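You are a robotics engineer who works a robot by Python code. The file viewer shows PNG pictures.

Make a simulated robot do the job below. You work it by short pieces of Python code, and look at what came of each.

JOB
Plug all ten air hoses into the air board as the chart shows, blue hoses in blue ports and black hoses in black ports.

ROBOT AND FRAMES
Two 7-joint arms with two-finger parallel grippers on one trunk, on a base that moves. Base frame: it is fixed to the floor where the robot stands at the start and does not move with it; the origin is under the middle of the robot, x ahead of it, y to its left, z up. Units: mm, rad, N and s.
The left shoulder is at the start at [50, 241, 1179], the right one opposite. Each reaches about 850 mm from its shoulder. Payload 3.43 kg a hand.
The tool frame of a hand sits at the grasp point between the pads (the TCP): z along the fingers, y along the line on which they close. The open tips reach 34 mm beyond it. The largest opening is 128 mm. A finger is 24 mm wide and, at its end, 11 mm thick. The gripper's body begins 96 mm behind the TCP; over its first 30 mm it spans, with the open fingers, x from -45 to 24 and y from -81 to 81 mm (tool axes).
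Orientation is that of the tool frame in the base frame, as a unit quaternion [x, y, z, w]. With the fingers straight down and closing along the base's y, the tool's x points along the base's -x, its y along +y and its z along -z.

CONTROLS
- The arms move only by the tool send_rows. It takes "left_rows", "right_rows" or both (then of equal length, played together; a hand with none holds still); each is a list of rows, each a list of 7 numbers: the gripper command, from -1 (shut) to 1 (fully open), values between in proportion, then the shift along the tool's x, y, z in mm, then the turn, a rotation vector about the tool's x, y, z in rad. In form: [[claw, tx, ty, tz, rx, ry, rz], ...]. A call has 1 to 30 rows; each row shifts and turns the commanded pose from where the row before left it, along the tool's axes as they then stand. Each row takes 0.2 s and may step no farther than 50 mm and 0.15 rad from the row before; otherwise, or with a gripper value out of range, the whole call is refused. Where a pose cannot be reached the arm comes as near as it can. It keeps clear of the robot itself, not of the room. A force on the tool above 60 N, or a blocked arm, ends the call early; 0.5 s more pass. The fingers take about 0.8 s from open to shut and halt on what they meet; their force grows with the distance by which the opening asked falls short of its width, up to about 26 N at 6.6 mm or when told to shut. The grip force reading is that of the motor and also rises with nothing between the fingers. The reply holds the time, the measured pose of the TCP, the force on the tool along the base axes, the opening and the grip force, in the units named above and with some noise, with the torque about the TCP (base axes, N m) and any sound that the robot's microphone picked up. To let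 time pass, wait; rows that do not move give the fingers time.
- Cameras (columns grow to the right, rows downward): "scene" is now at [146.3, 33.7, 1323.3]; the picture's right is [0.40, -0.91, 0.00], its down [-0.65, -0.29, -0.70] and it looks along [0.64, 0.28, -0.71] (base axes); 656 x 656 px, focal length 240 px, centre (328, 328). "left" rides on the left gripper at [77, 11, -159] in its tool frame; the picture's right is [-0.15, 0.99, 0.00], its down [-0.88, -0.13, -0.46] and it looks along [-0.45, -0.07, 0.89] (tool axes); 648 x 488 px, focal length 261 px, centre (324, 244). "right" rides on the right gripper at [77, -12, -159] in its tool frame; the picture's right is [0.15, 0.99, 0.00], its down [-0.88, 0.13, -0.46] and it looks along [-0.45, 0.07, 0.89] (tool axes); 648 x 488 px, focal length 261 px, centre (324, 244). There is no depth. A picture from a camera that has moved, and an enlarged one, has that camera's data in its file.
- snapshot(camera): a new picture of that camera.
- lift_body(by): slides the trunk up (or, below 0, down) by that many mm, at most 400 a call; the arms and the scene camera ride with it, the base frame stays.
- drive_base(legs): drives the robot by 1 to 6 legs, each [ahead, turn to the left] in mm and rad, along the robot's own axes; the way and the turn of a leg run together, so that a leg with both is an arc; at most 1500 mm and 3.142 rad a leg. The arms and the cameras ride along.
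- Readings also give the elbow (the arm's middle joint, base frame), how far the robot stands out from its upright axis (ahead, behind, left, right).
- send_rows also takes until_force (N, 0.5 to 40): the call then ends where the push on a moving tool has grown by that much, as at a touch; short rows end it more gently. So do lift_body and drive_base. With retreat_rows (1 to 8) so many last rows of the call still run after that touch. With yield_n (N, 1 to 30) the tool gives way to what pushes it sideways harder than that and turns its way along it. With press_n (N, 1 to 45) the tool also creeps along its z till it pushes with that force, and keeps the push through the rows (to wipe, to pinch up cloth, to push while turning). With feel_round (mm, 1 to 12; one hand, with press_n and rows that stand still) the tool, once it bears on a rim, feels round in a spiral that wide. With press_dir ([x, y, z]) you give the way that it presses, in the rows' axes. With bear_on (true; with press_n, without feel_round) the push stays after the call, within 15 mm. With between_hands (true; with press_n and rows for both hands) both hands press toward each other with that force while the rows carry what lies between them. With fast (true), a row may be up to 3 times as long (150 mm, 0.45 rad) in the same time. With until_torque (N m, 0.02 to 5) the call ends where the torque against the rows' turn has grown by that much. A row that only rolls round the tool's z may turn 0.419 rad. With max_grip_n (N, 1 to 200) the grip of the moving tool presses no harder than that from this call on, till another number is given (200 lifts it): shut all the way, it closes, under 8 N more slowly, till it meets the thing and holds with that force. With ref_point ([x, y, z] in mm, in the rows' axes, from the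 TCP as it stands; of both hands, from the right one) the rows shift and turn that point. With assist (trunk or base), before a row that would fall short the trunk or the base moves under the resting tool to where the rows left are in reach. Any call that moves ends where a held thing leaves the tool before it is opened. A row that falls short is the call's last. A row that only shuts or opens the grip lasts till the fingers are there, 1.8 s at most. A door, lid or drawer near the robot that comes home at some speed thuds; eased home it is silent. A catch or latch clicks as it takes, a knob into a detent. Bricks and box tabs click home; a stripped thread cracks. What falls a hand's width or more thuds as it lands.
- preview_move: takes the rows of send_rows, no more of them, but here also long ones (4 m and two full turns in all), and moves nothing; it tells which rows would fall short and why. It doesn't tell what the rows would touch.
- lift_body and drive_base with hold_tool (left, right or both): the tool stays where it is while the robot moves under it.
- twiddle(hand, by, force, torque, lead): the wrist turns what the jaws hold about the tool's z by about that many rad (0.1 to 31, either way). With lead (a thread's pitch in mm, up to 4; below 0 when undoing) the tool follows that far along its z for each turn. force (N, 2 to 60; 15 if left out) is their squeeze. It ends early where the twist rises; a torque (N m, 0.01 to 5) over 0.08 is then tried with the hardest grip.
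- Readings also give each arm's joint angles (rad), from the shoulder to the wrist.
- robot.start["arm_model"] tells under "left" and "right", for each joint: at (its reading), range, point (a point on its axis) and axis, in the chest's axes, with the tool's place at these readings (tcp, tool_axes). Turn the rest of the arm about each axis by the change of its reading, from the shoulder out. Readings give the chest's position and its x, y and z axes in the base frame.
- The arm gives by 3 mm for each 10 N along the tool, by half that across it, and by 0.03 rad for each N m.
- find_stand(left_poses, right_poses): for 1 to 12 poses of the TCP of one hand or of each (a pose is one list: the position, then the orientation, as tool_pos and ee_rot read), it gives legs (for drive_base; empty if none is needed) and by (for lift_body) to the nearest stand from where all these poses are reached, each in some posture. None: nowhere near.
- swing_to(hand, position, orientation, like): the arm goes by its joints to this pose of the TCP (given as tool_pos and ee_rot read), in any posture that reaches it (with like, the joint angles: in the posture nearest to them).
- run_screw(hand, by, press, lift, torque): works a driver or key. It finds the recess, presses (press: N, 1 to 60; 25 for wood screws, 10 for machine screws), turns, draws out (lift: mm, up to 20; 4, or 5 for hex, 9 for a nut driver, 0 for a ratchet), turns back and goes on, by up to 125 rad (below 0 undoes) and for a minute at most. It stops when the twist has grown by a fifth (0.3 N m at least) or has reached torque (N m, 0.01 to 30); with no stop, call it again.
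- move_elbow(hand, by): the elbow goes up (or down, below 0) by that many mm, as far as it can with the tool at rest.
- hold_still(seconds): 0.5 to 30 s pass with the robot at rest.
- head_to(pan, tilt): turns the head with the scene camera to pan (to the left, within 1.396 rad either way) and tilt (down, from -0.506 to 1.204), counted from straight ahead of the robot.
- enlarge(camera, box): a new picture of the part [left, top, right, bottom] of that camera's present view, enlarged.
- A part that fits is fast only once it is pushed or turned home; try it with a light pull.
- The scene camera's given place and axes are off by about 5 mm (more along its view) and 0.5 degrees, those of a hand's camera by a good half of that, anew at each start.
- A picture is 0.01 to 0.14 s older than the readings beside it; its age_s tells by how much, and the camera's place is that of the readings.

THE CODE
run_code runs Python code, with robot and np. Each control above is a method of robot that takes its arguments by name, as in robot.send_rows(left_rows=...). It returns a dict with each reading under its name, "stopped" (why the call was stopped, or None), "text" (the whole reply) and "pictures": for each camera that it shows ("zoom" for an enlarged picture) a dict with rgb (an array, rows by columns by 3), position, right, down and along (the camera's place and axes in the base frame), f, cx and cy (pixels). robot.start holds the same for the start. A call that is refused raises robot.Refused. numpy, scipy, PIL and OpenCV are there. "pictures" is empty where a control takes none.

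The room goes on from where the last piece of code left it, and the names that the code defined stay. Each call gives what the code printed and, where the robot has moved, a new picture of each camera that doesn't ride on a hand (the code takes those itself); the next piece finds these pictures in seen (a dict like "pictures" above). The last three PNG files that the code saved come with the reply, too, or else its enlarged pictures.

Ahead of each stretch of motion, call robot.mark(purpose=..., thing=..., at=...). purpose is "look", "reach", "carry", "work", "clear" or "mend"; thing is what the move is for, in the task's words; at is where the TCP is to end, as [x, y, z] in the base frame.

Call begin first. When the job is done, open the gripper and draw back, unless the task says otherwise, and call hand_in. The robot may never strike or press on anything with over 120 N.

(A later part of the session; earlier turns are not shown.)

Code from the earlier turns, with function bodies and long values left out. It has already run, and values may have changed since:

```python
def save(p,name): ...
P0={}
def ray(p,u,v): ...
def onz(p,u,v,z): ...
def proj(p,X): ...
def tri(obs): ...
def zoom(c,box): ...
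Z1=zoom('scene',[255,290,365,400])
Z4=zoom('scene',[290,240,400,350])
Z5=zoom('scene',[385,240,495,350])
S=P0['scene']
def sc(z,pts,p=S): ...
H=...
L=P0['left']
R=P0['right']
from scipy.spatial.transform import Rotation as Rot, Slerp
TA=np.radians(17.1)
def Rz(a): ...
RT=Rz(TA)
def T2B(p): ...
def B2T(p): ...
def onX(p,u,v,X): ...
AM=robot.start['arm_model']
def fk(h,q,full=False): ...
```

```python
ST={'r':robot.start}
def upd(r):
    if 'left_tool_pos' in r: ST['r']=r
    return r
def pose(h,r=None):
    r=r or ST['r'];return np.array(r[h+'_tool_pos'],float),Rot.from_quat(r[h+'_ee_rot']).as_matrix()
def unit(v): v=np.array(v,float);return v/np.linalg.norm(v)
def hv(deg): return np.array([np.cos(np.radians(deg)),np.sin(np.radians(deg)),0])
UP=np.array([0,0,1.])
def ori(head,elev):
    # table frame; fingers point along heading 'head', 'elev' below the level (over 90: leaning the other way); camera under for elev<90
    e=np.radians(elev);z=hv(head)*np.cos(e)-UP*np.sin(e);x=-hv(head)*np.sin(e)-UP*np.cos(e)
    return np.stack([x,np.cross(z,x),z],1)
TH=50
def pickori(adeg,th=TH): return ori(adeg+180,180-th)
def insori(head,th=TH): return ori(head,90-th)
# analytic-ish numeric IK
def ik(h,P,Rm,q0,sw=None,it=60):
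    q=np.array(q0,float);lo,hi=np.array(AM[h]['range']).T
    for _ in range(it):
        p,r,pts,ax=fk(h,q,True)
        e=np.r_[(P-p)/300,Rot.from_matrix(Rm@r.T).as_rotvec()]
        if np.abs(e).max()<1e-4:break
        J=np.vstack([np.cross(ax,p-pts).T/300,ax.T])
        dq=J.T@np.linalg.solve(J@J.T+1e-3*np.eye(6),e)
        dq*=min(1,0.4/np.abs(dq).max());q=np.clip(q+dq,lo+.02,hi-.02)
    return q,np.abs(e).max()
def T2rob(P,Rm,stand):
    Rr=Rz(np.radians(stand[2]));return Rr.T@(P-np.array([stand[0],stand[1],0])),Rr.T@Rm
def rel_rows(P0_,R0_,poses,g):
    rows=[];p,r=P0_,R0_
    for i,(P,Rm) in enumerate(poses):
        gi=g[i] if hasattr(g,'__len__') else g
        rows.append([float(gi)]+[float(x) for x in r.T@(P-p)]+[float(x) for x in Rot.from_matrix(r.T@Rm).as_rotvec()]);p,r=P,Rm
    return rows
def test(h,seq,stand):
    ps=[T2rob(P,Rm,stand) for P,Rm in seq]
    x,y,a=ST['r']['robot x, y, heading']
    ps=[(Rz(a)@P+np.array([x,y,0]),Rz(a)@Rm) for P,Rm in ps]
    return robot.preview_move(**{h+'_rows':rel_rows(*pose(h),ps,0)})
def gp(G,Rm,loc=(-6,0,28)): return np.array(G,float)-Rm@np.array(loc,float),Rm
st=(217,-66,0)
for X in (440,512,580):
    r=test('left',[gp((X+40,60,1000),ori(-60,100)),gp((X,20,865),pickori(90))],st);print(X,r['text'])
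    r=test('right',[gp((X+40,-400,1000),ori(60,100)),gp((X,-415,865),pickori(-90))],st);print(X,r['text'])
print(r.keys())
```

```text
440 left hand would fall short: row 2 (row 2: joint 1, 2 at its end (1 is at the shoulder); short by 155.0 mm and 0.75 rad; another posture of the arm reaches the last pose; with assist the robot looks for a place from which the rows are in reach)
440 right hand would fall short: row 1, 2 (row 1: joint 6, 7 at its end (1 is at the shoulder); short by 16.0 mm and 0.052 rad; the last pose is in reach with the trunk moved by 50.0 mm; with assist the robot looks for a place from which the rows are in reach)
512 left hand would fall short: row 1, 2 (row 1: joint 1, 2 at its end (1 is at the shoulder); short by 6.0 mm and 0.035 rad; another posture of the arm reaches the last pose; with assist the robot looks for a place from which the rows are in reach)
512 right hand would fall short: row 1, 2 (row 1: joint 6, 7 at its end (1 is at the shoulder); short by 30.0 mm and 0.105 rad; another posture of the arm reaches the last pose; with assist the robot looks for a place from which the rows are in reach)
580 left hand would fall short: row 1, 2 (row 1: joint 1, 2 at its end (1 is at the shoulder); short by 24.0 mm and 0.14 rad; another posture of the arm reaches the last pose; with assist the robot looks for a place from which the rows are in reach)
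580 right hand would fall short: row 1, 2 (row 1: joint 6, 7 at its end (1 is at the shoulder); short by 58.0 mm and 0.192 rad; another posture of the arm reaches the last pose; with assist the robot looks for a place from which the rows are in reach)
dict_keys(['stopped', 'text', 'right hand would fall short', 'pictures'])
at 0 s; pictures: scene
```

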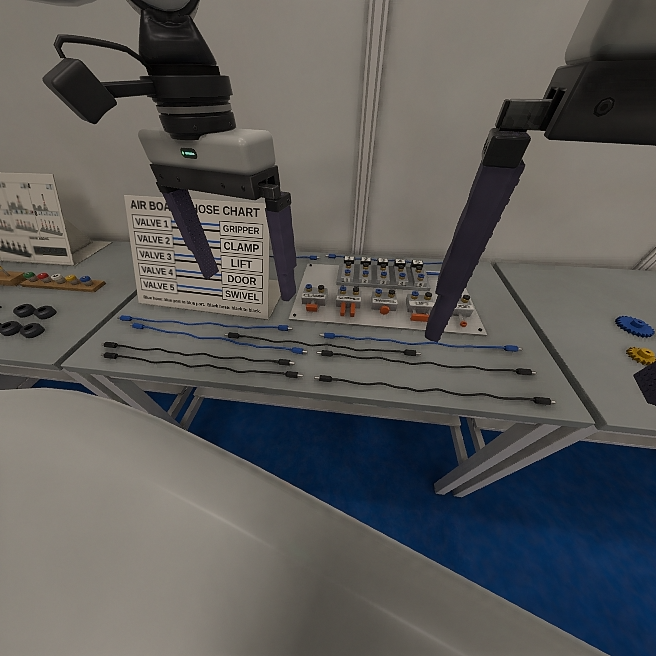

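```python
def Rx(a): c,s=np.cos(a),np.sin(a);return np.array([[1,0,0],[0,c,-s],[0,s,c]])
def Ry(a): c,s=np.cos(a),np.sin(a);return np.array([[c,0,s],[0,1,0],[-s,0,c]])
def Rz(a): c,s=np.cos(a),np.sin(a);return np.array([[c,-s,0],[s,c,0],[0,0,1]])
R0=np.diag([-1.,1,-1]);LO,HI=np.array(AM['left']['range']).T
CZ=1179.0
def wrap(a): return (a+np.pi)%(2*np.pi)-np.pi
def aik(h,P,Rm,sw,cz=None):
    # robot frame pose; sw: elbow swivel, 0 = up, 90 = outward, 180 = down. returns list of (q,elbow,wrist)
    cz=cz or CZ;s=1 if h=='left' else -1
    Sx=np.array([50,s*241.1,cz]);W=P-236*Rm[:,2];d=W-Sx;D=np.linalg.norm(d)
    l1,l2=np.hypot(310,20),np.hypot(300,20)
    c=(D*D-l1*l1-l2*l2)/(2*l1*l2)
    if abs(c)>1:return []
    q4=np.arccos(c)+np.arctan(20/310)+np.arctan(20/300)
    e0=np.array([20,0,-310.]);w0=e0+Ry(-q4)@np.array([-20,0,-300.])
    n=d/D;u=unit(UP-n*n[2]);o=s*np.cross(u,n)
    b=u*np.cos(np.radians(sw))+o*np.sin(np.radians(sw))
    n0=unit(w0);b0=unit(e0-n0*(e0@n0))
    R3=np.stack([n,b,np.cross(n,b)],1)@np.stack([n0,b0,np.cross(n0,b0)],1).T
    E=Sx+R3@e0
    a1=np.arctan2(R3[0,2],R3[2,2]);a2=np.arcsin(-R3[1,2]);a3=np.arctan2(R3[1,0],R3[1,1])
    M=(R3@Ry(-q4)).T@Rm@R0
    b2=np.arccos(np.clip(M[2,2],-1,1));b1=np.arctan2(M[1,2],M[0,2]);b3=np.arctan2(M[2,1],-M[2,0])
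    out=[]
    for (x1,x2,x3) in ((a1,a2,a3),(a1+np.pi,np.pi-a2,a3+np.pi)):
        for (y1,y2,y3) in ((b1,b2,b3),(b1+np.pi,-b2,b3+np.pi)):
            q=wrap(np.array([-x1,s*x2,s*x3,q4,s*y1,-y2,s*y3]));out.append((q,E,W))
    return out
def marg(q): return np.minimum(q-LO,HI-q).min()
for h in ('left','right'):
    P,Rm=pose(h)
    best=min(((np.abs(q-np.array(ST['r'][h+'_joint angles'])).max(),sw,q,E) for sw in range(-180,180) for q,E,W in aik(h,P,Rm,sw,1180)),key=lambda t:t[0]);print(best)
def show(name,h,G,Rm,stand,cz=None,sws=(20,45,70,95,120,145)):
    P,Rr=T2rob(*gp(G,Rm),stand);print(name,h)
    for sw in sws:
        o=aik(h,P,Rr,sw,cz)
        if not o: print('  out of reach');break
        print('  ',sw,'E',o[0][1].round(),' '.join(str(q)+('ok' if marg(q)>.05 else '--') for q,E,W in o[:2]))
st=(217,-66,0)
show('pickL440','left',(440,20,865),pickori(90),st)
show('pickL580','left',(580,20,865),pickori(90),st)
show('insClamp','left',(727,115,925),insori(0),st)
show('insDoor','left',(727,-334,925),insori(-25),st)
show('pickR440','right',(440,-415,865),pickori(-90),st)
show('pickR580','right',(580,-415,865),pickori(-90),st)
show('insV1k','right',(865,5,925),insori(60),st)
show('insV5k','right',(865,-225,925),insori(70),st)
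```

```text
(np.float64(0.005282771179638712), 58, array([-0.28,  2.36,  0.68,  1.96,  2.36, -1.51,  0.75]), array([ 127.79,  450.46, 1395.91]))
(np.float64(0.0030517869411648135), 85, array([ 2.11,  0.39, -1.22,  1.81, -0.92,  1.93, -1.51]), array([ 299.14, -341.72, 1335.89]))
pickL440 left
   20 E [ 243.   57. 1339.] [ 2.31 -0.59 -2.26  1.93  2.42 -1.12  0.12]-- [ 2.31 -0.59 -2.26  1.93 -0.72  1.12 -3.02]--
   45 E [ 312.  112. 1285.] [ 1.99 -0.37 -2.15  1.93  2.1  -1.4   0.36]-- [ 1.99 -0.37 -2.15  1.93 -1.04  1.4  -2.78]--
   70 E [ 349.  161. 1201.] [ 1.67 -0.2  -1.99  1.93  1.86 -1.73  0.51]ok [ 1.67 -0.2  -1.99  1.93 -1.28  1.73 -2.64]ok
   95 E [ 347.  193. 1103.] [ 1.33 -0.09 -1.78  1.93  1.64 -2.09  0.57]-- [ 1.33 -0.09 -1.78  1.93 -1.5   2.09 -2.57]--
   120 E [ 306.  203. 1008.] [ 0.98 -0.06 -1.55  1.93  1.38 -2.45  0.55]-- [ 0.98 -0.06 -1.55  1.93 -1.76  2.45 -2.6 ]--
   145 E [235. 189. 935.] [ 0.63 -0.11 -1.32  1.93  0.85 -2.79  0.23]-- [ 0.63 -0.11 -1.32  1.93 -2.29  2.79 -2.92]--
pickL580 left
   20 E [ 291.   93. 1307.] [ 2.12 -0.46 -2.49  1.57  2.3  -1.29 -0.2 ]-- [ 2.12 -0.46 -2.49  1.57 -0.84  1.29  2.94]--
   45 E [ 336.  152. 1262.] [ 1.89 -0.24 -2.25  1.57  1.97 -1.55 -0.03]ok [ 1.89 -0.24 -2.25  1.57 -1.17  1.55  3.11]--
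   70 E [ 357.  197. 1190.] [ 1.63 -0.08 -1.98  1.57  1.68 -1.85  0.05]ok [ 1.63 -0.08 -1.98  1.57 -1.47  1.85 -3.09]--
   95 E [ 351.  219. 1106.] [ 1.34 -0.01 -1.68  1.57  1.36 -2.17  0.03]-- [ 1.34 -0.01 -1.68  1.57 -1.78  2.17 -3.11]--
   120 E [ 319.  215. 1026.] [ 1.04 -0.02 -1.36  1.57  0.94 -2.45 -0.14]-- [ 1.04 -0.02 -1.36  1.57 -2.2   2.45  3.  ]--
   145 E [266. 185. 963.] [ 0.76 -0.13 -1.07  1.57  0.25 -2.63 -0.6 ]-- [ 0.76 -0.13 -1.07  1.57 -2.89  2.63  2.54]--
insClamp left
   20 E [ 289.  280. 1373.] [ 2.32  0.15 -2.82  2.34  0.37 -0.93  2.73]-- [ 2.32  0.15 -2.82  2.34 -2.77  0.93 -0.41]--
   45 E [ 292.  382. 1313.] [ 2.14  0.51 -2.58  2.34  0.45 -1.1   2.29]-- [ 2.14  0.51 -2.58  2.34 -2.69  1.1  -0.85]--
   70 E [ 275.  451. 1219.] [ 1.8   0.8  -2.18  2.34  0.44 -1.27  1.89]ok [ 1.8   0.8  -2.18  2.34 -2.7   1.27 -1.25]ok
   95 E [ 242.  475. 1108.] [ 1.22  0.92 -1.55  2.34  0.36 -1.44  1.51]ok [ 1.22  0.92 -1.55  2.34 -2.78  1.44 -1.63]ok
   120 E [ 199.  449. 1002.] [ 0.65  0.78 -0.93  2.34  0.23 -1.56  1.12]ok [ 0.65  0.78 -0.93  2.34 -2.91  1.56 -2.02]--
   145 E [153. 377. 920.] [ 0.32  0.49 -0.55  2.34  0.07 -1.62  0.72]ok [ 0.32  0.49 -0.55  2.34 -3.07  1.62 -2.43]--
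insDoor left
   20 E [ 253.   33. 1289.] [ 2.13 -0.69 -2.38  1.3   1.25 -0.63  1.99]-- [ 2.13 -0.69 -2.38  1.3  -1.89  0.63 -1.15]--
   45 E [ 301.   72. 1251.] [ 1.89 -0.52 -2.17  1.3   1.03 -0.87  1.83]-- [ 1.89 -0.52 -2.17  1.3  -2.12  0.87 -1.31]--
   70 E [ 328.  103. 1190.] [ 1.64 -0.4  -1.93  1.3   0.79 -1.08  1.63]-- [ 1.64 -0.4  -1.93  1.3  -2.35  1.08 -1.51]--
   95 E [ 329.  118. 1119.] [ 1.37 -0.34 -1.68  1.3   0.53 -1.25  1.41]ok [ 1.37 -0.34 -1.68  1.3  -2.61  1.25 -1.74]ok
   120 E [ 304.  117. 1051.] [ 1.09 -0.35 -1.42  1.3   0.26 -1.35  1.15]ok [ 1.09 -0.35 -1.42  1.3  -2.89  1.35 -1.99]--
   145 E [258.  98. 998.] [ 0.83 -0.42 -1.16  1.3  -0.04 -1.38  0.88]-- [ 0.83 -0.42 -1.16  1.3   3.11  1.38 -2.26]--
pickR440 right
   20 E [ 309. -259. 1349.] [ 2.21  0.08 -2.82  2.57  1.47 -1.    0.43]-- [ 2.21  0.08 -2.82  2.57 -1.68  1.   -2.71]--
   45 E [ 310. -368. 1292.] [ 2.04  0.45 -2.63  2.57  1.38 -1.41  0.36]-- [ 2.04  0.45 -2.63  2.57 -1.76  1.41 -2.78]--
   70 E [ 280. -448. 1202.] [ 1.73  0.78 -2.3   2.57  1.27 -1.83  0.26]-- [ 1.73  0.78 -2.3   2.57 -1.87  1.83 -2.88]--
   95 E [ 226. -484. 1096.] [ 1.14  0.96 -1.7   2.57  1.09 -2.22  0.08]-- [ 1.14  0.96 -1.7   2.57 -2.06  2.22 -3.06]--
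   120 E [ 157. -467.  994.] [ 0.48  0.87 -1.02  2.57  0.69 -2.55 -0.31]-- [ 0.48  0.87 -1.02  2.57 -2.45  2.55  2.84]--
   145 E [  86. -402.  916.] [ 0.08  0.58 -0.61  2.57 -0.14 -2.68 -1.13]-- [ 0.08  0.58 -0.61  2.57  3.    2.68  2.01]--
pickR580 right
   20 E [ 306. -283. 1349.] [ 2.22  0.15 -2.84  2.11  1.7  -1.04 -0.14]-- [ 2.22  0.15 -2.84  2.11 -1.44  1.04  3.  ]--
   45 E [ 304. -378. 1293.] [ 2.05  0.49 -2.56  2.11  1.49 -1.42 -0.13]-- [ 2.05  0.49 -2.56  2.11 -1.65  1.42  3.01]--
   70 E [ 286. -442. 1205.] [ 1.73  0.76 -2.14  2.11  1.28 -1.8  -0.2 ]ok [ 1.73  0.76 -2.14  2.11 -1.86  1.8   2.94]ok
   95 E [ 254. -462. 1101.] [ 1.2   0.86 -1.53  2.11  1.   -2.15 -0.37]-- [ 1.2   0.86 -1.53  2.11 -2.14  2.15  2.77]--
   120 E [ 214. -436. 1001.] [ 0.7   0.73 -0.94  2.11  0.55 -2.43 -0.74]-- [ 0.7   0.73 -0.94  2.11 -2.59  2.43  2.4 ]--
   145 E [ 175. -367.  924.] [ 0.4   0.45 -0.54  2.11 -0.14 -2.51 -1.35]-- [ 0.4   0.45 -0.54  2.11  3.    2.51  1.8 ]--
insV1k right
   20 E [ 342. -219. 1282.] [ 1.97 -0.05 -2.75  1.24 -2.08 -0.38 -1.88]-- [ 1.97 -0.05 -2.75  1.24  1.06  0.38  1.26]--
   45 E [ 351. -277. 1245.] [ 1.83  0.16 -2.38  1.24 -3.14 -0.24 -1.14]-- [ 1.83  0.16 -2.38  1.24  0.    0.24  2.  ]ok
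   70 E [ 351. -316. 1188.] [ 1.63  0.3  -1.97  1.24  2.08 -0.38 -0.41]ok [ 1.63  0.3  -1.97  1.24 -1.06  0.38  2.74]ok
   95 E [ 342. -328. 1120.] [ 1.37  0.35 -1.53  1.24  1.6  -0.63 -0.26]ok [ 1.37  0.35 -1.53  1.24 -1.54  0.63  2.88]ok
   120 E [ 326. -310. 1055.] [ 1.12  0.28 -1.09  1.24  1.28 -0.88 -0.31]ok [ 1.12  0.28 -1.09  1.24 -1.86  0.88  2.83]ok
   145 E [ 305. -267. 1004.] [ 0.92  0.13 -0.69  1.24  1.   -1.11 -0.44]ok [ 0.92  0.13 -0.69  1.24 -2.14  1.11  2.7 ]ok
insV5k right
   20 E [ 330. -348. 1261.] [ 1.92  0.37 -2.91  1.06 -2.45 -0.91 -1.95]-- [ 1.92  0.37 -2.91  1.06  0.69  0.91  1.19]--
   45 E [ 315. -396. 1229.] [ 1.82  0.56 -2.48  1.06 -3.   -0.82 -1.68]-- [ 1.82  0.56 -2.48  1.06  0.14  0.82  1.46]ok
   70 E [ 300. -426. 1180.] [ 1.61  0.7  -1.98  1.06  2.7  -0.86 -1.38]ok [ 1.61  0.7  -1.98  1.06 -0.44  0.86  1.76]ok
   95 E [ 289. -431. 1122.] [ 1.32  0.72 -1.41  1.06  2.2  -1.   -1.17]ok [ 1.32  0.72 -1.41  1.06 -0.94  1.    1.97]ok
   120 E [ 284. -412. 1066.] [ 1.07  0.63 -0.87  1.06  1.78 -1.2  -1.07]ok [ 1.07  0.63 -0.87  1.06 -1.36  1.2   2.07]ok
   145 E [ 285. -371. 1023.] [ 0.92  0.46 -0.41  1.06  1.4  -1.43 -1.06]ok [ 0.92  0.46 -0.41  1.06 -1.74  1.43  2.08]ok
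at 0 s; pictures: none, as the robot has not moved
```

```python
def bestq(h,G,Rm,stand,cz=None,loc=(-6,0,28)):
    P,Rr=T2rob(*gp(G,Rm,loc),stand);b=None
    for sw in range(10,150,5):
        o=aik(h,P,Rr,sw,cz)
        if not o:return None
        q,E,W=o[0];m=marg(q)
        if b is None or m>b[0]:b=(m,sw,q,E,W)
    return b
def line(name,h,G,Rm,stand,cz=None):
    b=bestq(h,G,Rm,stand,cz)
    if b is None: print(name,'out');return
    Rr=Rz(np.radians(stand[2]));o=np.array([stand[0],stand[1],0])
    print('%-10s m%.2f sw%d'%(name,b[0],b[1]),b[2],'E',(Rr@b[3]+o).round(),'W',(Rr@b[4]+o).round())
s1=(217,-66,-17)
show('rearL rev','left',(965,145,865),ori(60,55),s1)
show('rearL rev cam up','left',(965,145,865),pickori(60,55),s1)
show('rearR Lplug','left',(985,62,865),pickori(60),s1)
show('rearR Rplug','right',(985,-372,865),pickori(-60),(217,-66,20))
for st,cz in (((150,-45,0),1179),((150,-45,0),1229),((120,-45,0),1179)):
    print(st,cz)
    for X in (440,580):
        line('pickL%d'%X,'left',(X,20,865),pickori(90),st,cz);line('pickR%d'%X,'right',(X,-415,865),pickori(-90),st,cz)
    line('V1b','right',(820,5,925),insori(50),st,cz);line('V1k','right',(865,5,925),insori(60),st,cz)
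    line('G','left',(727,12,925),insori(-20),st,cz);line('C','left',(727,115,925),insori(-10),st,cz)
    line('V2k','right',(865,-52,925),insori(40),st,cz)
    line('V4k','left',(865,-167,925),insori(-10),st,cz);line('D','right',(727,-334,925),insori(20),st,cz)
    line('V3k','left',(865,-110,925),insori(0),st,cz);line('L','right',(727,-194,925),insori(20),st,cz)
```

```text
rearL rev left
   20 E [ 354.  290. 1220.] [ 1.77  0.18 -2.83  0.79  2.02 -1.06  1.83]-- [ 1.77  0.18 -2.83  0.79 -1.12  1.06 -1.32]--
   45 E [ 348.  326. 1197.] [ 1.68  0.32 -2.4   0.79  1.6  -1.23  1.87]ok [ 1.68  0.32 -2.4   0.79 -1.54  1.23 -1.27]ok
   70 E [ 341.  349. 1161.] [ 1.53  0.41 -1.94  0.79  1.21 -1.4   1.84]ok [ 1.53  0.41 -1.94  0.79 -1.93  1.4  -1.3 ]ok
   95 E [ 333.  354. 1119.] [ 1.35  0.44 -1.47  0.79  0.82 -1.54  1.75]ok [ 1.35  0.44 -1.47  0.79 -2.33  1.54 -1.39]ok
   120 E [ 327.  340. 1079.] [ 1.19  0.38 -0.99  0.79  0.41 -1.64  1.61]ok [ 1.19  0.38 -0.99  0.79 -2.73  1.64 -1.53]ok
   145 E [ 322.  311. 1047.] [ 1.06  0.26 -0.55  0.79 -0.01 -1.67  1.44]ok [ 1.06  0.26 -0.55  0.79  3.14  1.67 -1.7 ]--
rearL rev cam up left
   20 E [ 353.  294. 1221.] [ 1.77  0.19 -2.83  0.78  2.03 -1.07 -1.35]-- [ 1.77  0.19 -2.83  0.78 -1.11  1.07  1.79]--
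   45 E [ 347.  329. 1199.] [ 1.69  0.33 -2.4   0.78  1.61 -1.23 -1.3 ]ok [ 1.69  0.33 -2.4   0.78 -1.53  1.23  1.84]ok
   70 E [ 340.  351. 1164.] [ 1.54  0.42 -1.94  0.78  1.21 -1.39 -1.33]ok [ 1.54  0.42 -1.94  0.78 -1.93  1.39  1.81]ok
   95 E [ 333.  356. 1123.] [ 1.37  0.44 -1.46  0.78  0.82 -1.54 -1.42]ok [ 1.37  0.44 -1.46  0.78 -2.32  1.54  1.72]ok
   120 E [ 327.  343. 1083.] [ 1.2   0.39 -0.99  0.78  0.41 -1.63 -1.55]ok [ 1.2   0.39 -0.99  0.78 -2.73  1.63  1.59]ok
   145 E [ 324.  315. 1052.] [ 1.08  0.27 -0.55  0.78 -0.   -1.67 -1.72]ok [ 1.08  0.27 -0.55  0.78  3.14  1.67  1.42]--
rearR Lplug left
  out of reach
rearR Rplug right
   20 E [ 334. -358. 1228.] [ 1.81  0.4  -2.89  0.89  1.86 -0.96 -1.31]-- [ 1.81  0.4  -2.89  0.89 -1.28  0.96  1.83]--
   45 E [ 318. -397. 1202.] [ 1.71  0.57 -2.44  0.89  1.46 -1.15 -1.3 ]ok [ 1.71  0.57 -2.44  0.89 -1.69  1.15  1.85]ok
   70 E [ 304. -420. 1162.] [ 1.53  0.67 -1.94  0.89  1.08 -1.33 -1.35]ok [ 1.53  0.67 -1.94  0.89 -2.06  1.33  1.79]ok
   95 E [ 293. -424. 1114.] [ 1.3   0.69 -1.4   0.89  0.71 -1.48 -1.47]ok [ 1.3   0.69 -1.4   0.89 -2.43  1.48  1.67]ok
   120 E [ 288. -407. 1069.] [ 1.09  0.61 -0.87  0.89  0.32 -1.57 -1.64]ok [ 1.09  0.61 -0.87  0.89 -2.82  1.57  1.5 ]--
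   145 E [ 290. -373. 1033.] [ 0.96  0.47 -0.41  0.89 -0.07 -1.59 -1.83]ok [ 0.96  0.47 -0.41  0.89  3.07  1.59  1.32]--
(150, -45, 0) 1179
pickL440   m0.19 sw70 [ 1.65 -0.18 -1.98  1.71  1.79 -1.81  0.28] E [ 501.  122. 1195.] W [ 440. -145. 1071.]
pickR440   m0.14 sw65 [ 1.85  0.83 -2.35  2.37  1.26 -1.74 -0.02] E [ 414. -506. 1227.] W [ 440. -250. 1071.]
pickL580   m0.19 sw60 [ 1.68 -0.21 -2.1   1.23  1.73 -1.78 -0.21] E [ 499.  113. 1202.] W [ 580. -145. 1071.]
pickR580   m0.31 sw65 [ 1.77  0.7  -2.19  1.86  1.29 -1.7  -0.41] E [ 444. -475. 1218.] W [ 580. -250. 1071.]
V1b        m0.77 sw95 [ 1.37  0.37 -1.53  1.28  1.34 -0.61  0.08] E [ 491. -378. 1119.] W [ 688. -153. 1090.]
V1k        m0.59 sw90 [ 1.43  0.18 -1.6   0.77  2.07 -0.69 -0.75] E [ 505. -323. 1134.] W [ 762. -173. 1090.]
G          m0.51 sw75 [ 1.66  0.6  -1.97  2.    0.54 -0.95  1.52] E [ 466.  356. 1194.] W [ 533.   82. 1090.]
C          m0.42 sw70 [ 1.78  0.8  -2.13  2.1   0.49 -0.95  1.64] E [ 426.  406. 1216.] W [ 524.  151. 1090.]
V2k        m0.80 sw90 [ 1.42  0.4  -1.61  1.21  1.3  -0.57  0.22] E [ 490. -388. 1134.] W [ 707. -184. 1090.]
V4k        m0.21 sw95 [ 1.39 -0.19 -1.59  0.84  0.64 -0.98  1.16] E [ 495.  117. 1125.] W [ 662. -131. 1090.]
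D          m0.52 sw80 [ 1.58  1.29 -1.88  1.99  0.87 -0.53  0.75] E [ 303. -579. 1174.] W [ 533. -404. 1090.]
V3k        m0.30 sw95 [ 1.39 -0.1  -1.59  0.97  0.58 -1.13  1.32] E [ 501.  144. 1123.] W [ 659. -110. 1090.]
L          m0.44 sw75 [ 1.69  0.89 -2.02  2.07  0.54 -0.79  1.37] E [ 408. -517. 1195.] W [ 533. -264. 1090.]
(150, -45, 0) 1229
pickL440   m0.19 sw75 [ 1.5  -0.19 -2.02  1.64  1.65 -1.81  0.27] E [ 500.  121. 1198.] W [ 440. -145. 1071.]
pickR440   m0.23 sw70 [ 1.59  0.85 -2.25  2.29  1.09 -1.77 -0.02] E [ 416. -509. 1221.] W [ 440. -250. 1071.]
pickL580   m0.19 sw70 [ 1.49 -0.2  -2.04  1.14  1.54 -1.81 -0.22] E [ 498.  116. 1197.] W [ 580. -145. 1071.]
pickR580   m0.37 sw65 [ 1.64  0.68 -2.19  1.79  1.21 -1.64 -0.38] E [ 452. -467. 1235.] W [ 580. -250. 1071.]
V1b        m0.74 sw95 [ 1.28  0.34 -1.56  1.21  1.32 -0.53  0.04] E [ 487. -370. 1145.] W [ 688. -153. 1090.]
V1k        m0.54 sw95 [ 1.32  0.13 -1.53  0.66  2.05 -0.67 -0.87] E [ 500. -308. 1152.] W [ 762. -173. 1090.]
G          m0.58 sw80 [ 1.47  0.6  -1.92  1.94  0.39 -0.95  1.51] E [ 464.  356. 1195.] W [ 533.   82. 1090.]
C          m0.48 sw75 [ 1.55  0.8  -2.03  2.03  0.34 -0.96  1.63] E [ 428.  407. 1215.] W [ 524.  151. 1090.]
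V2k        m0.77 sw95 [ 1.28  0.37 -1.53  1.14  1.22 -0.53  0.17] E [ 485. -379. 1146.] W [ 707. -184. 1090.]
V4k        m0.17 sw100 [ 1.28 -0.23 -1.56  0.74  0.53 -0.9   1.16] E [ 484.  106. 1143.] W [ 662. -131. 1090.]
D          m0.58 sw75 [ 1.51  1.24 -1.97  1.93  0.62 -0.43  0.97] E [ 318. -573. 1214.] W [ 533. -404. 1090.]
V3k        m0.27 sw100 [ 1.27 -0.14 -1.56  0.88  0.46 -1.07  1.33] E [ 491.  134. 1139.] W [ 659. -110. 1090.]
L          m0.51 sw75 [ 1.55  0.87 -2.02  2.01  0.36 -0.76  1.45] E [ 414. -511. 1215.] W [ 533. -264. 1090.]
(120, -45, 0) 1179
pickL440   m0.21 sw65 [ 1.7  -0.19 -2.03  1.63  1.81 -1.78  0.17] E [ 470.  121. 1209.] W [ 440. -145. 1071.]
pickR440   m0.24 sw65 [ 1.85  0.82 -2.31  2.27  1.27 -1.73 -0.11] E [ 388. -502. 1227.] W [ 440. -250. 1071.]
pickL580   m0.17 sw65 [ 1.61 -0.22 -2.04  1.08  1.62 -1.84 -0.32] E [ 469.  112. 1182.] W [ 580. -145. 1071.]
pickR580   m0.32 sw65 [ 1.75  0.66 -2.16  1.73  1.29 -1.68 -0.49] E [ 423. -463. 1213.] W [ 580. -250. 1071.]
V1b        m0.69 sw90 [ 1.42  0.29 -1.61  1.09  1.57 -0.56 -0.11] E [ 469. -355. 1134.] W [ 688. -153. 1090.]
V1k        m0.27 sw75 [ 1.46 -0.04 -1.86  0.3   2.57 -0.81 -1.08] E [ 477. -253. 1140.] W [ 762. -173. 1090.]
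G          m0.63 sw80 [ 1.57  0.6  -1.86  1.89  0.58 -0.93  1.38] E [ 437.  355. 1172.] W [ 533.   82. 1090.]
C          m0.53 sw75 [ 1.67  0.79 -1.99  1.98  0.55 -0.93  1.5 ] E [ 400.  404. 1194.] W [ 524.  151. 1090.]
V2k        m0.71 sw90 [ 1.42  0.31 -1.6   1.01  1.48 -0.56  0.01] E [ 468. -361. 1134.] W [ 707. -184. 1090.]
V4k        m0.09 sw95 [ 1.4  -0.31 -1.58  0.56  0.73 -0.85  1.01] E [ 455.   83. 1128.] W [ 662. -131. 1090.]
D          m0.63 sw80 [ 1.56  1.21 -1.85  1.88  0.95 -0.51  0.69] E [ 296. -570. 1172.] W [ 533. -404. 1090.]
V3k        m0.21 sw95 [ 1.39 -0.19 -1.58  0.74  0.63 -1.02  1.22] E [ 466.  118. 1126.] W [ 659. -110. 1090.]
L          m0.56 sw75 [ 1.67  0.85 -1.99  1.95  0.6  -0.73  1.3 ] E [ 388. -507. 1193.] W [ 533. -264. 1090.]
at 0 s; pictures: none, as the robot has not moved
```

```python
def quat(Rm): return [float(x) for x in Rot.from_matrix(Rm).as_quat()]
def fl(v): return [float(x) for x in v]
def stand():
    x,y,a=ST['r']['robot x, y, heading'];p=B2T([x,y,0]);return (p[0],p[1],np.degrees(a-TA))
def tpose(h):
    P,Rm=pose(h);return B2T(P),RT.T@Rm
def brief(r):
    print('t',r.get('time'),'stopped',r.get('stopped'),[ (k,v) for k,v in r.items() if 'sound' in k or 'short' in k or 'heard' in k])
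    for h in ('left','right'):
        P,Rm=tpose(h);print(' ',h,P,'z',Rm[:,2],'F',B2T(r[h+'_force']),'op',r[h+'_opening'],'q',r[h+'_joint angles'],'E',B2T(r[h+'_elbow']).round())
    print('  stand',np.round(stand(),1),'chest z',r['chest position'][2])
def swing(h,G,Rm,st,sw):
    P,Rr=T2rob(*gp(G,Rm),st);q=aik(h,P,Rr,sw)[0][0];print(q)
    x,y,a=ST['r']['robot x, y, heading'];Pw=Rz(a)@P+np.array([x,y,0]);Rw=Rz(a)@Rr
    return Pw,Rw,q
Pw,Rw,q=swing('left',(860,70,1080),ori(40,50),s1,80)
Pw2,Rw2,q2=swing('right',(640,-560,1080),pickori(-70,65),s1,75)
print(Pw,Pw2)
robot.mark(purpose='reach',thing='blue hose behind the chart',at=fl(Pw))
r=upd(robot.swing_to(hand='left',position=fl(Pw),orientation=quat(Rw),like=fl(q)));brief(r)
print(r['text'])
```

```text
[ 1.92  0.64 -1.74  1.63  1.19 -1.84  1.87]
[ 2.16  0.78 -1.97  1.58  1.54 -1.64 -1.52]
[ 559.74  300.77 1097.59] [ 542.64 -341.99 1107.91]
t 5.1 stopped None []
  left [ 623.13  124.06 1097.  ] z [ 0.49  0.41 -0.77] F [0.2  0.99 1.  ] op 127.9 q [1.991, 0.635, -1.836, 1.649, 1.25, -1.791, 1.89] E [ 397.  309. 1281.]
  right [ 266.46 -149.35 1216.3 ] z [ 0. -0. -1.] F [ 0.57 -0.18 -0.3 ] op 128.0 q [2.108, 0.389, -1.223, 1.808, -0.915, 1.927, -1.51] E [ 186. -416. 1333.]
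  stand [ -2.4   1.9 -17. ] chest z 1179.8
time: 5.1
left_tool_pos: [559.1, 301.8, 1097.0]
left_ee_rot: [-0.448, 0.826, 0.164, 0.299]
left_force: [-0.1, 1.0, 1.0]
left_ft_torque: [0.01, 0.02, -0.03]
left_opening: 127.9
left_grip_force: 0.0
left_joint angles: [1.991, 0.635, -1.836, 1.649, 1.25, -1.791, 1.89]
left_elbow: [288.3, 411.9, 1281.3]
right_tool_pos: [298.6, -64.4, 1216.3]
right_ee_rot: [0.0, 1.0, 0.0, 0.001]
right_force: [0.6, 0.0, -0.3]
right_ft_torque: [-0.01, 0.0, -0.02]
right_opening: 128.0
right_grip_force: 0.1
right_joint angles: [2.108, 0.389, -1.223, 1.808, -0.915, 1.927, -1.51]
right_elbow: [300.1, -342.4, 1333.3]
trunk travel left (down, up): [-350.0, 51.0]
robot x, y, heading: [-2.8, 1.1, 0.001]
stands out: [639.0, 280.0, 478.0, 404.0]
chest position: [-1.0, 0.7, 1179.8]
chest axes: [[1.0, 0.0, 0.0], [0.0, 1.0, -0.0001], [0.0, 0.0001, 1.0]]
head pan, tilt: [0.415, 0.794]
at 5 s; pictures: scene
```

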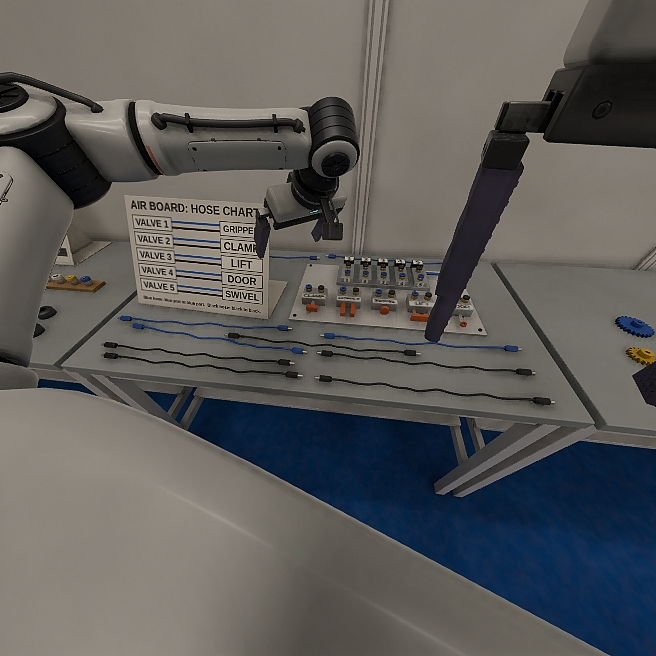

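```python
robot.mark(purpose='reach',thing='blue hose behind the board',at=fl(Pw2))
r=upd(robot.swing_to(hand='right',position=fl(Pw2),orientation=quat(Rw2),like=fl(q2)));brief(r)
def snap(c): return robot.snapshot(camera=c)['pictures'][c]
A_l=snap('left');save(A_l,'a.png')
A_s1=zoom('scene',[115,180,285,330]);A_s2=zoom('scene',[400,240,510,350])
save(A_s1,'b.png');save(A_s2,'c.png')
```

```text
t 10.3 stopped None []
  left [ 623.37  123.15 1097.5 ] z [ 0.49  0.41 -0.77] F [-0.86  0.26  0.1 ] op 127.9 q [2.005, 0.63, -1.854, 1.646, 1.262, -1.782, 1.894] E [ 396.  304. 1286.]
  right [ 418.6  -485.66 1107.7 ] z [ 0.14 -0.4  -0.9 ] F [-0.56  0.9   0.  ] op 128.0 q [2.152, 0.789, -1.95, 1.588, 1.532, -1.649, -1.515] E [ 105. -501. 1300.]
  stand [ -2.4   1.9 -17. ] chest z 1178.6
at 10 s; pictures: scene, a.png, b.png, c.png
```

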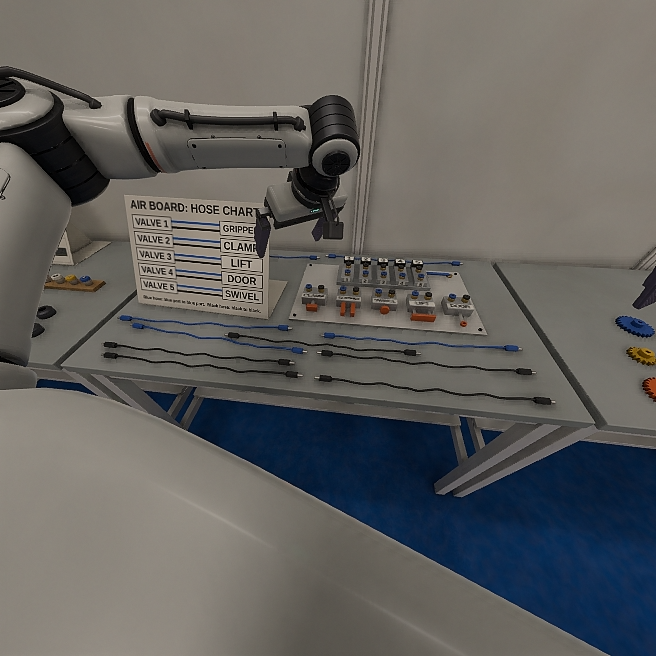

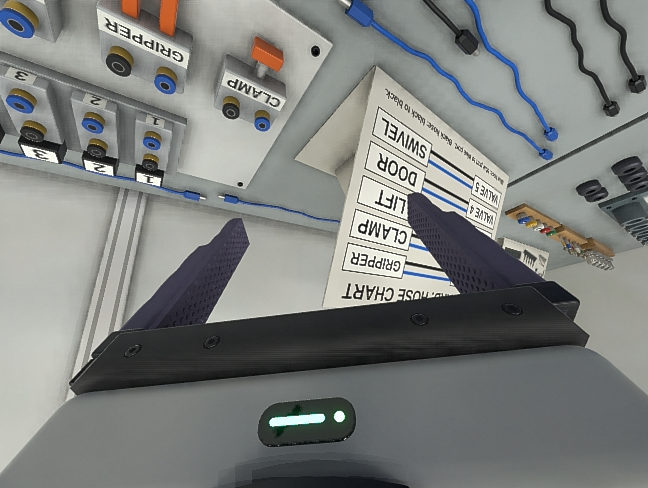

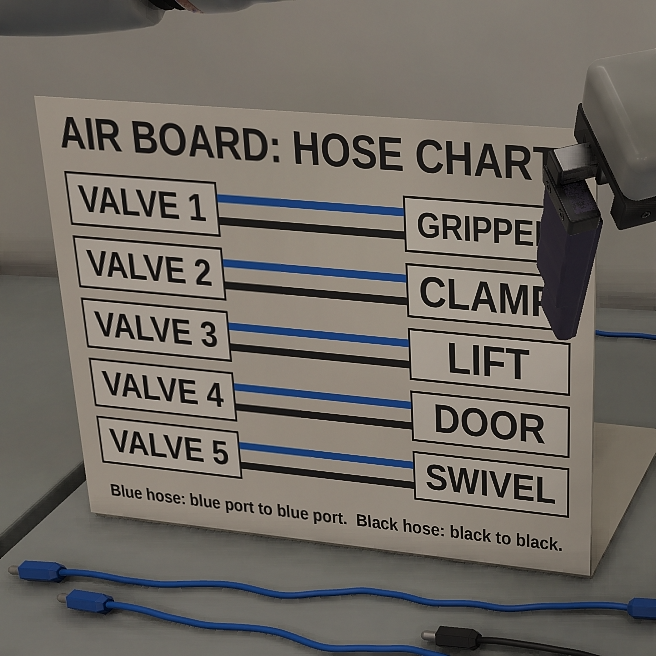

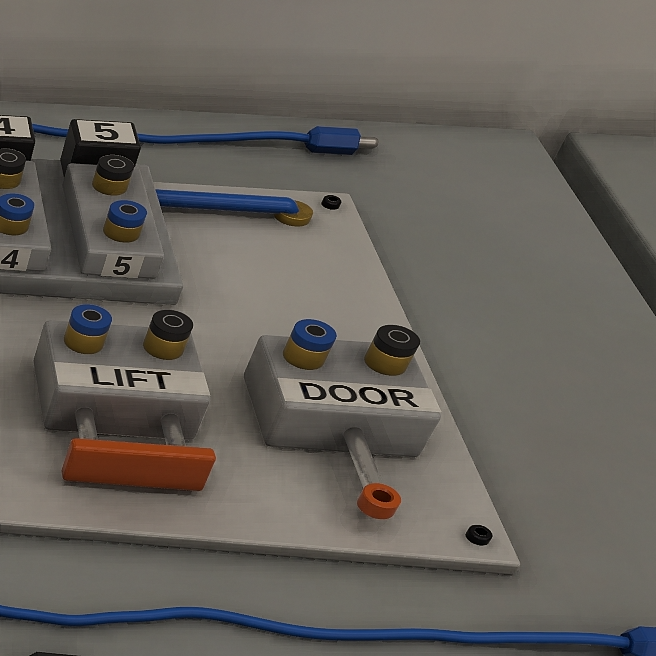

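```python
A_l1=zoom('left',[0,10,210,170]);A_l2=zoom('left',[130,20,370,220]);A_r=snap('right');save(A_r,'a.png');save(A_l1,'b.png');save(A_l2,'c.png')
print('chart corner',B2T(tri([(A_l,376,66),(Z1,78,175)])[0]),'top',B2T(onz(A_l,323,305,1100)))
for h,p in (('left',A_l),('right',A_r)):
    P,Rm=pose(h)
    for s in (-1,1):
        print(h,[proj(p,P+Rm@np.array([x,s*64,34])) for x in (12,-12)])
```

```text
chart corner [607.88 209.2  867.88] top [ 818.74  246.17 1100.  ]
left [array([245.96, 217.91]), array([254.09, 244.39])]
left [array([408.56, 194.7 ]), array([408.61, 223.51])]
right [array([240.14, 193.85]), array([240.14, 222.87])]
right [array([403.96, 217.04]), array([395.72, 243.77])]
at 10 s; pictures: a.png, b.png, c.png
```

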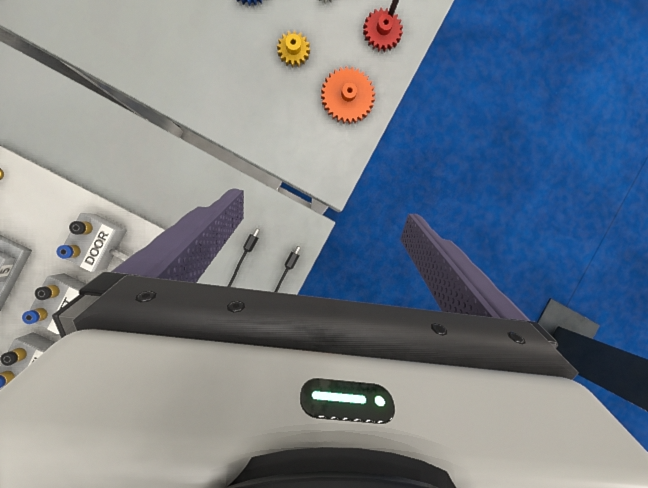

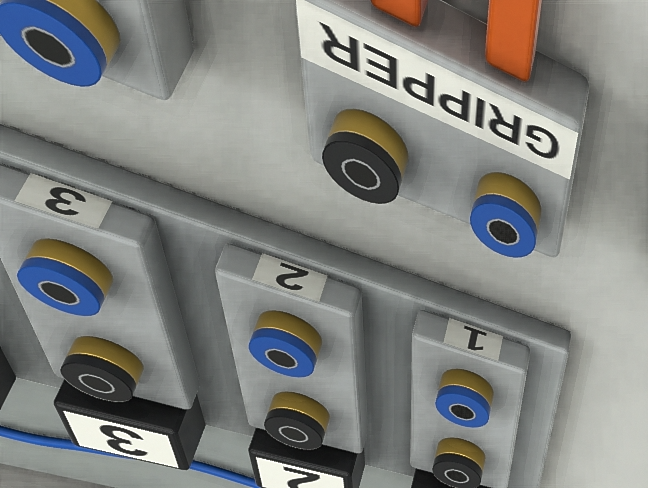

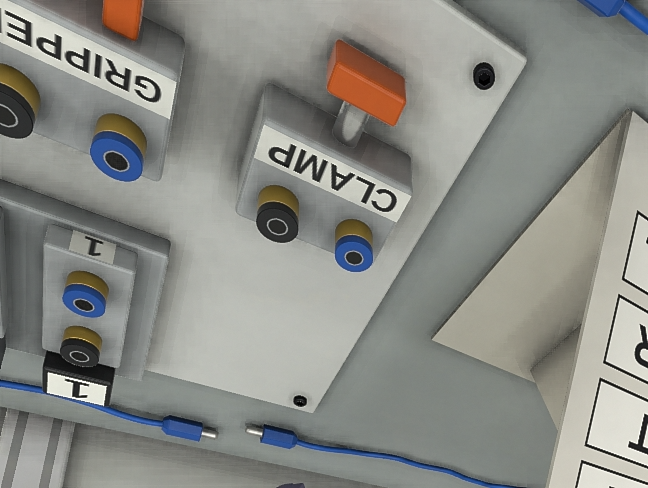

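```python
A_r1=zoom('right',[0,190,140,370]);A_r2=zoom('right',[200,190,360,310])
robot.mark(purpose='reach',thing='blue hose behind the chart',at=fl(pose('left')[0]+np.array([230,0,0])))
r=upd(robot.drive_base(legs=[[230,0]]));brief(r)
B_l=snap('left');B_s=snap('scene');save(A_r1,'a.png');save(A_r2,'b.png');save(B_l,'c.png')
```

```text
t 12.4 stopped None []
  left [ 846.22   52.08 1096.2 ] z [ 0.49  0.41 -0.77] F [ 0.43  0.39 -0.3 ] op 127.9 q [2.005, 0.63, -1.854, 1.646, 1.262, -1.782, 1.894] E [ 617.  240. 1284.]
  right [ 640.71 -554.72 1107.5 ] z [ 0.14 -0.4  -0.91] F [-0.25 -0.13 -0.7 ] op 128.0 q [2.152, 0.789, -1.95, 1.588, 1.532, -1.649, -1.513] E [ 325. -566. 1301.]
  stand [220.7 -63.5 -17.3] chest z 1177.3
at 12 s; pictures: scene, a.png, b.png, c.png
```

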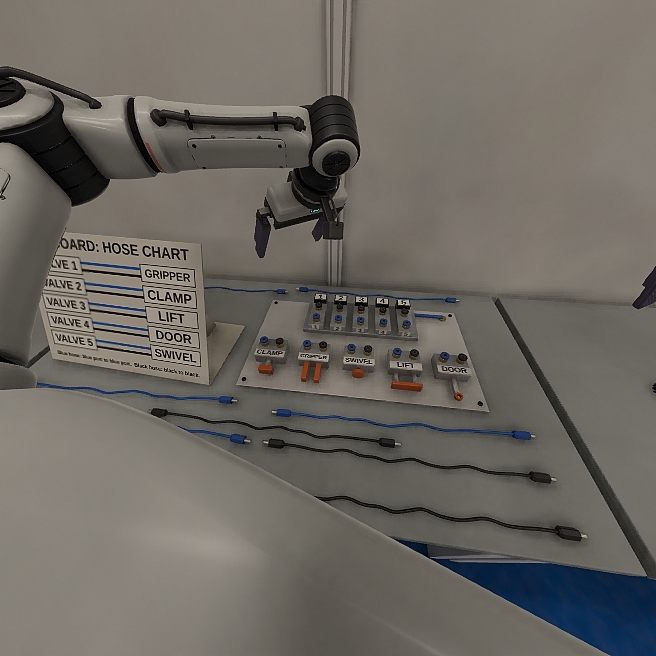

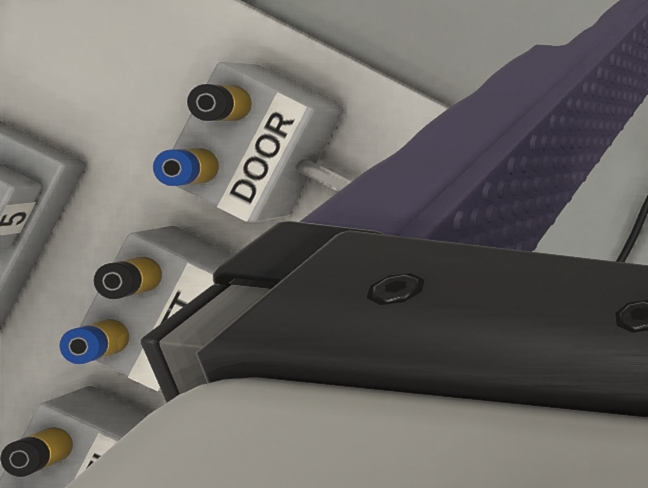

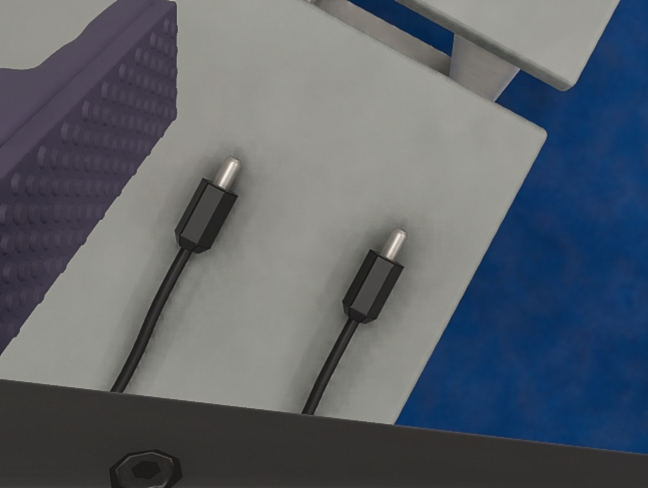

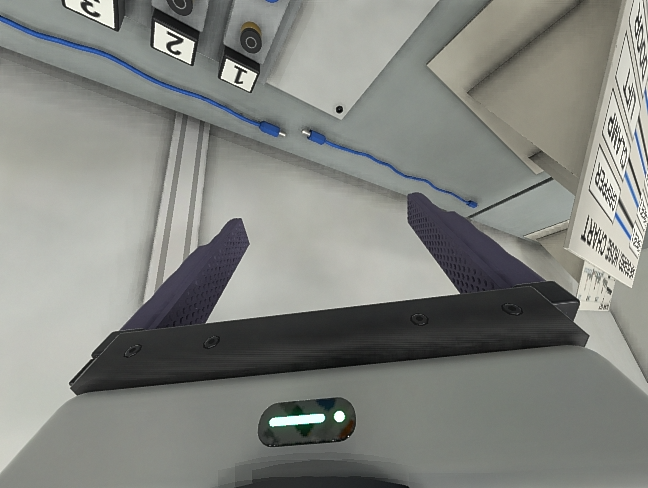

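```python
B_s1=zoom('scene',[245,275,365,395]);B_s2=zoom('scene',[360,285,480,405]);B_l1=zoom('left',[160,0,380,165]);B_r=snap('right')
save(B_s1,'a.png');save(B_s2,'b.png');save(B_l1,'c.png')
```

```text
at 12 s; pictures: a.png, b.png, c.png
```

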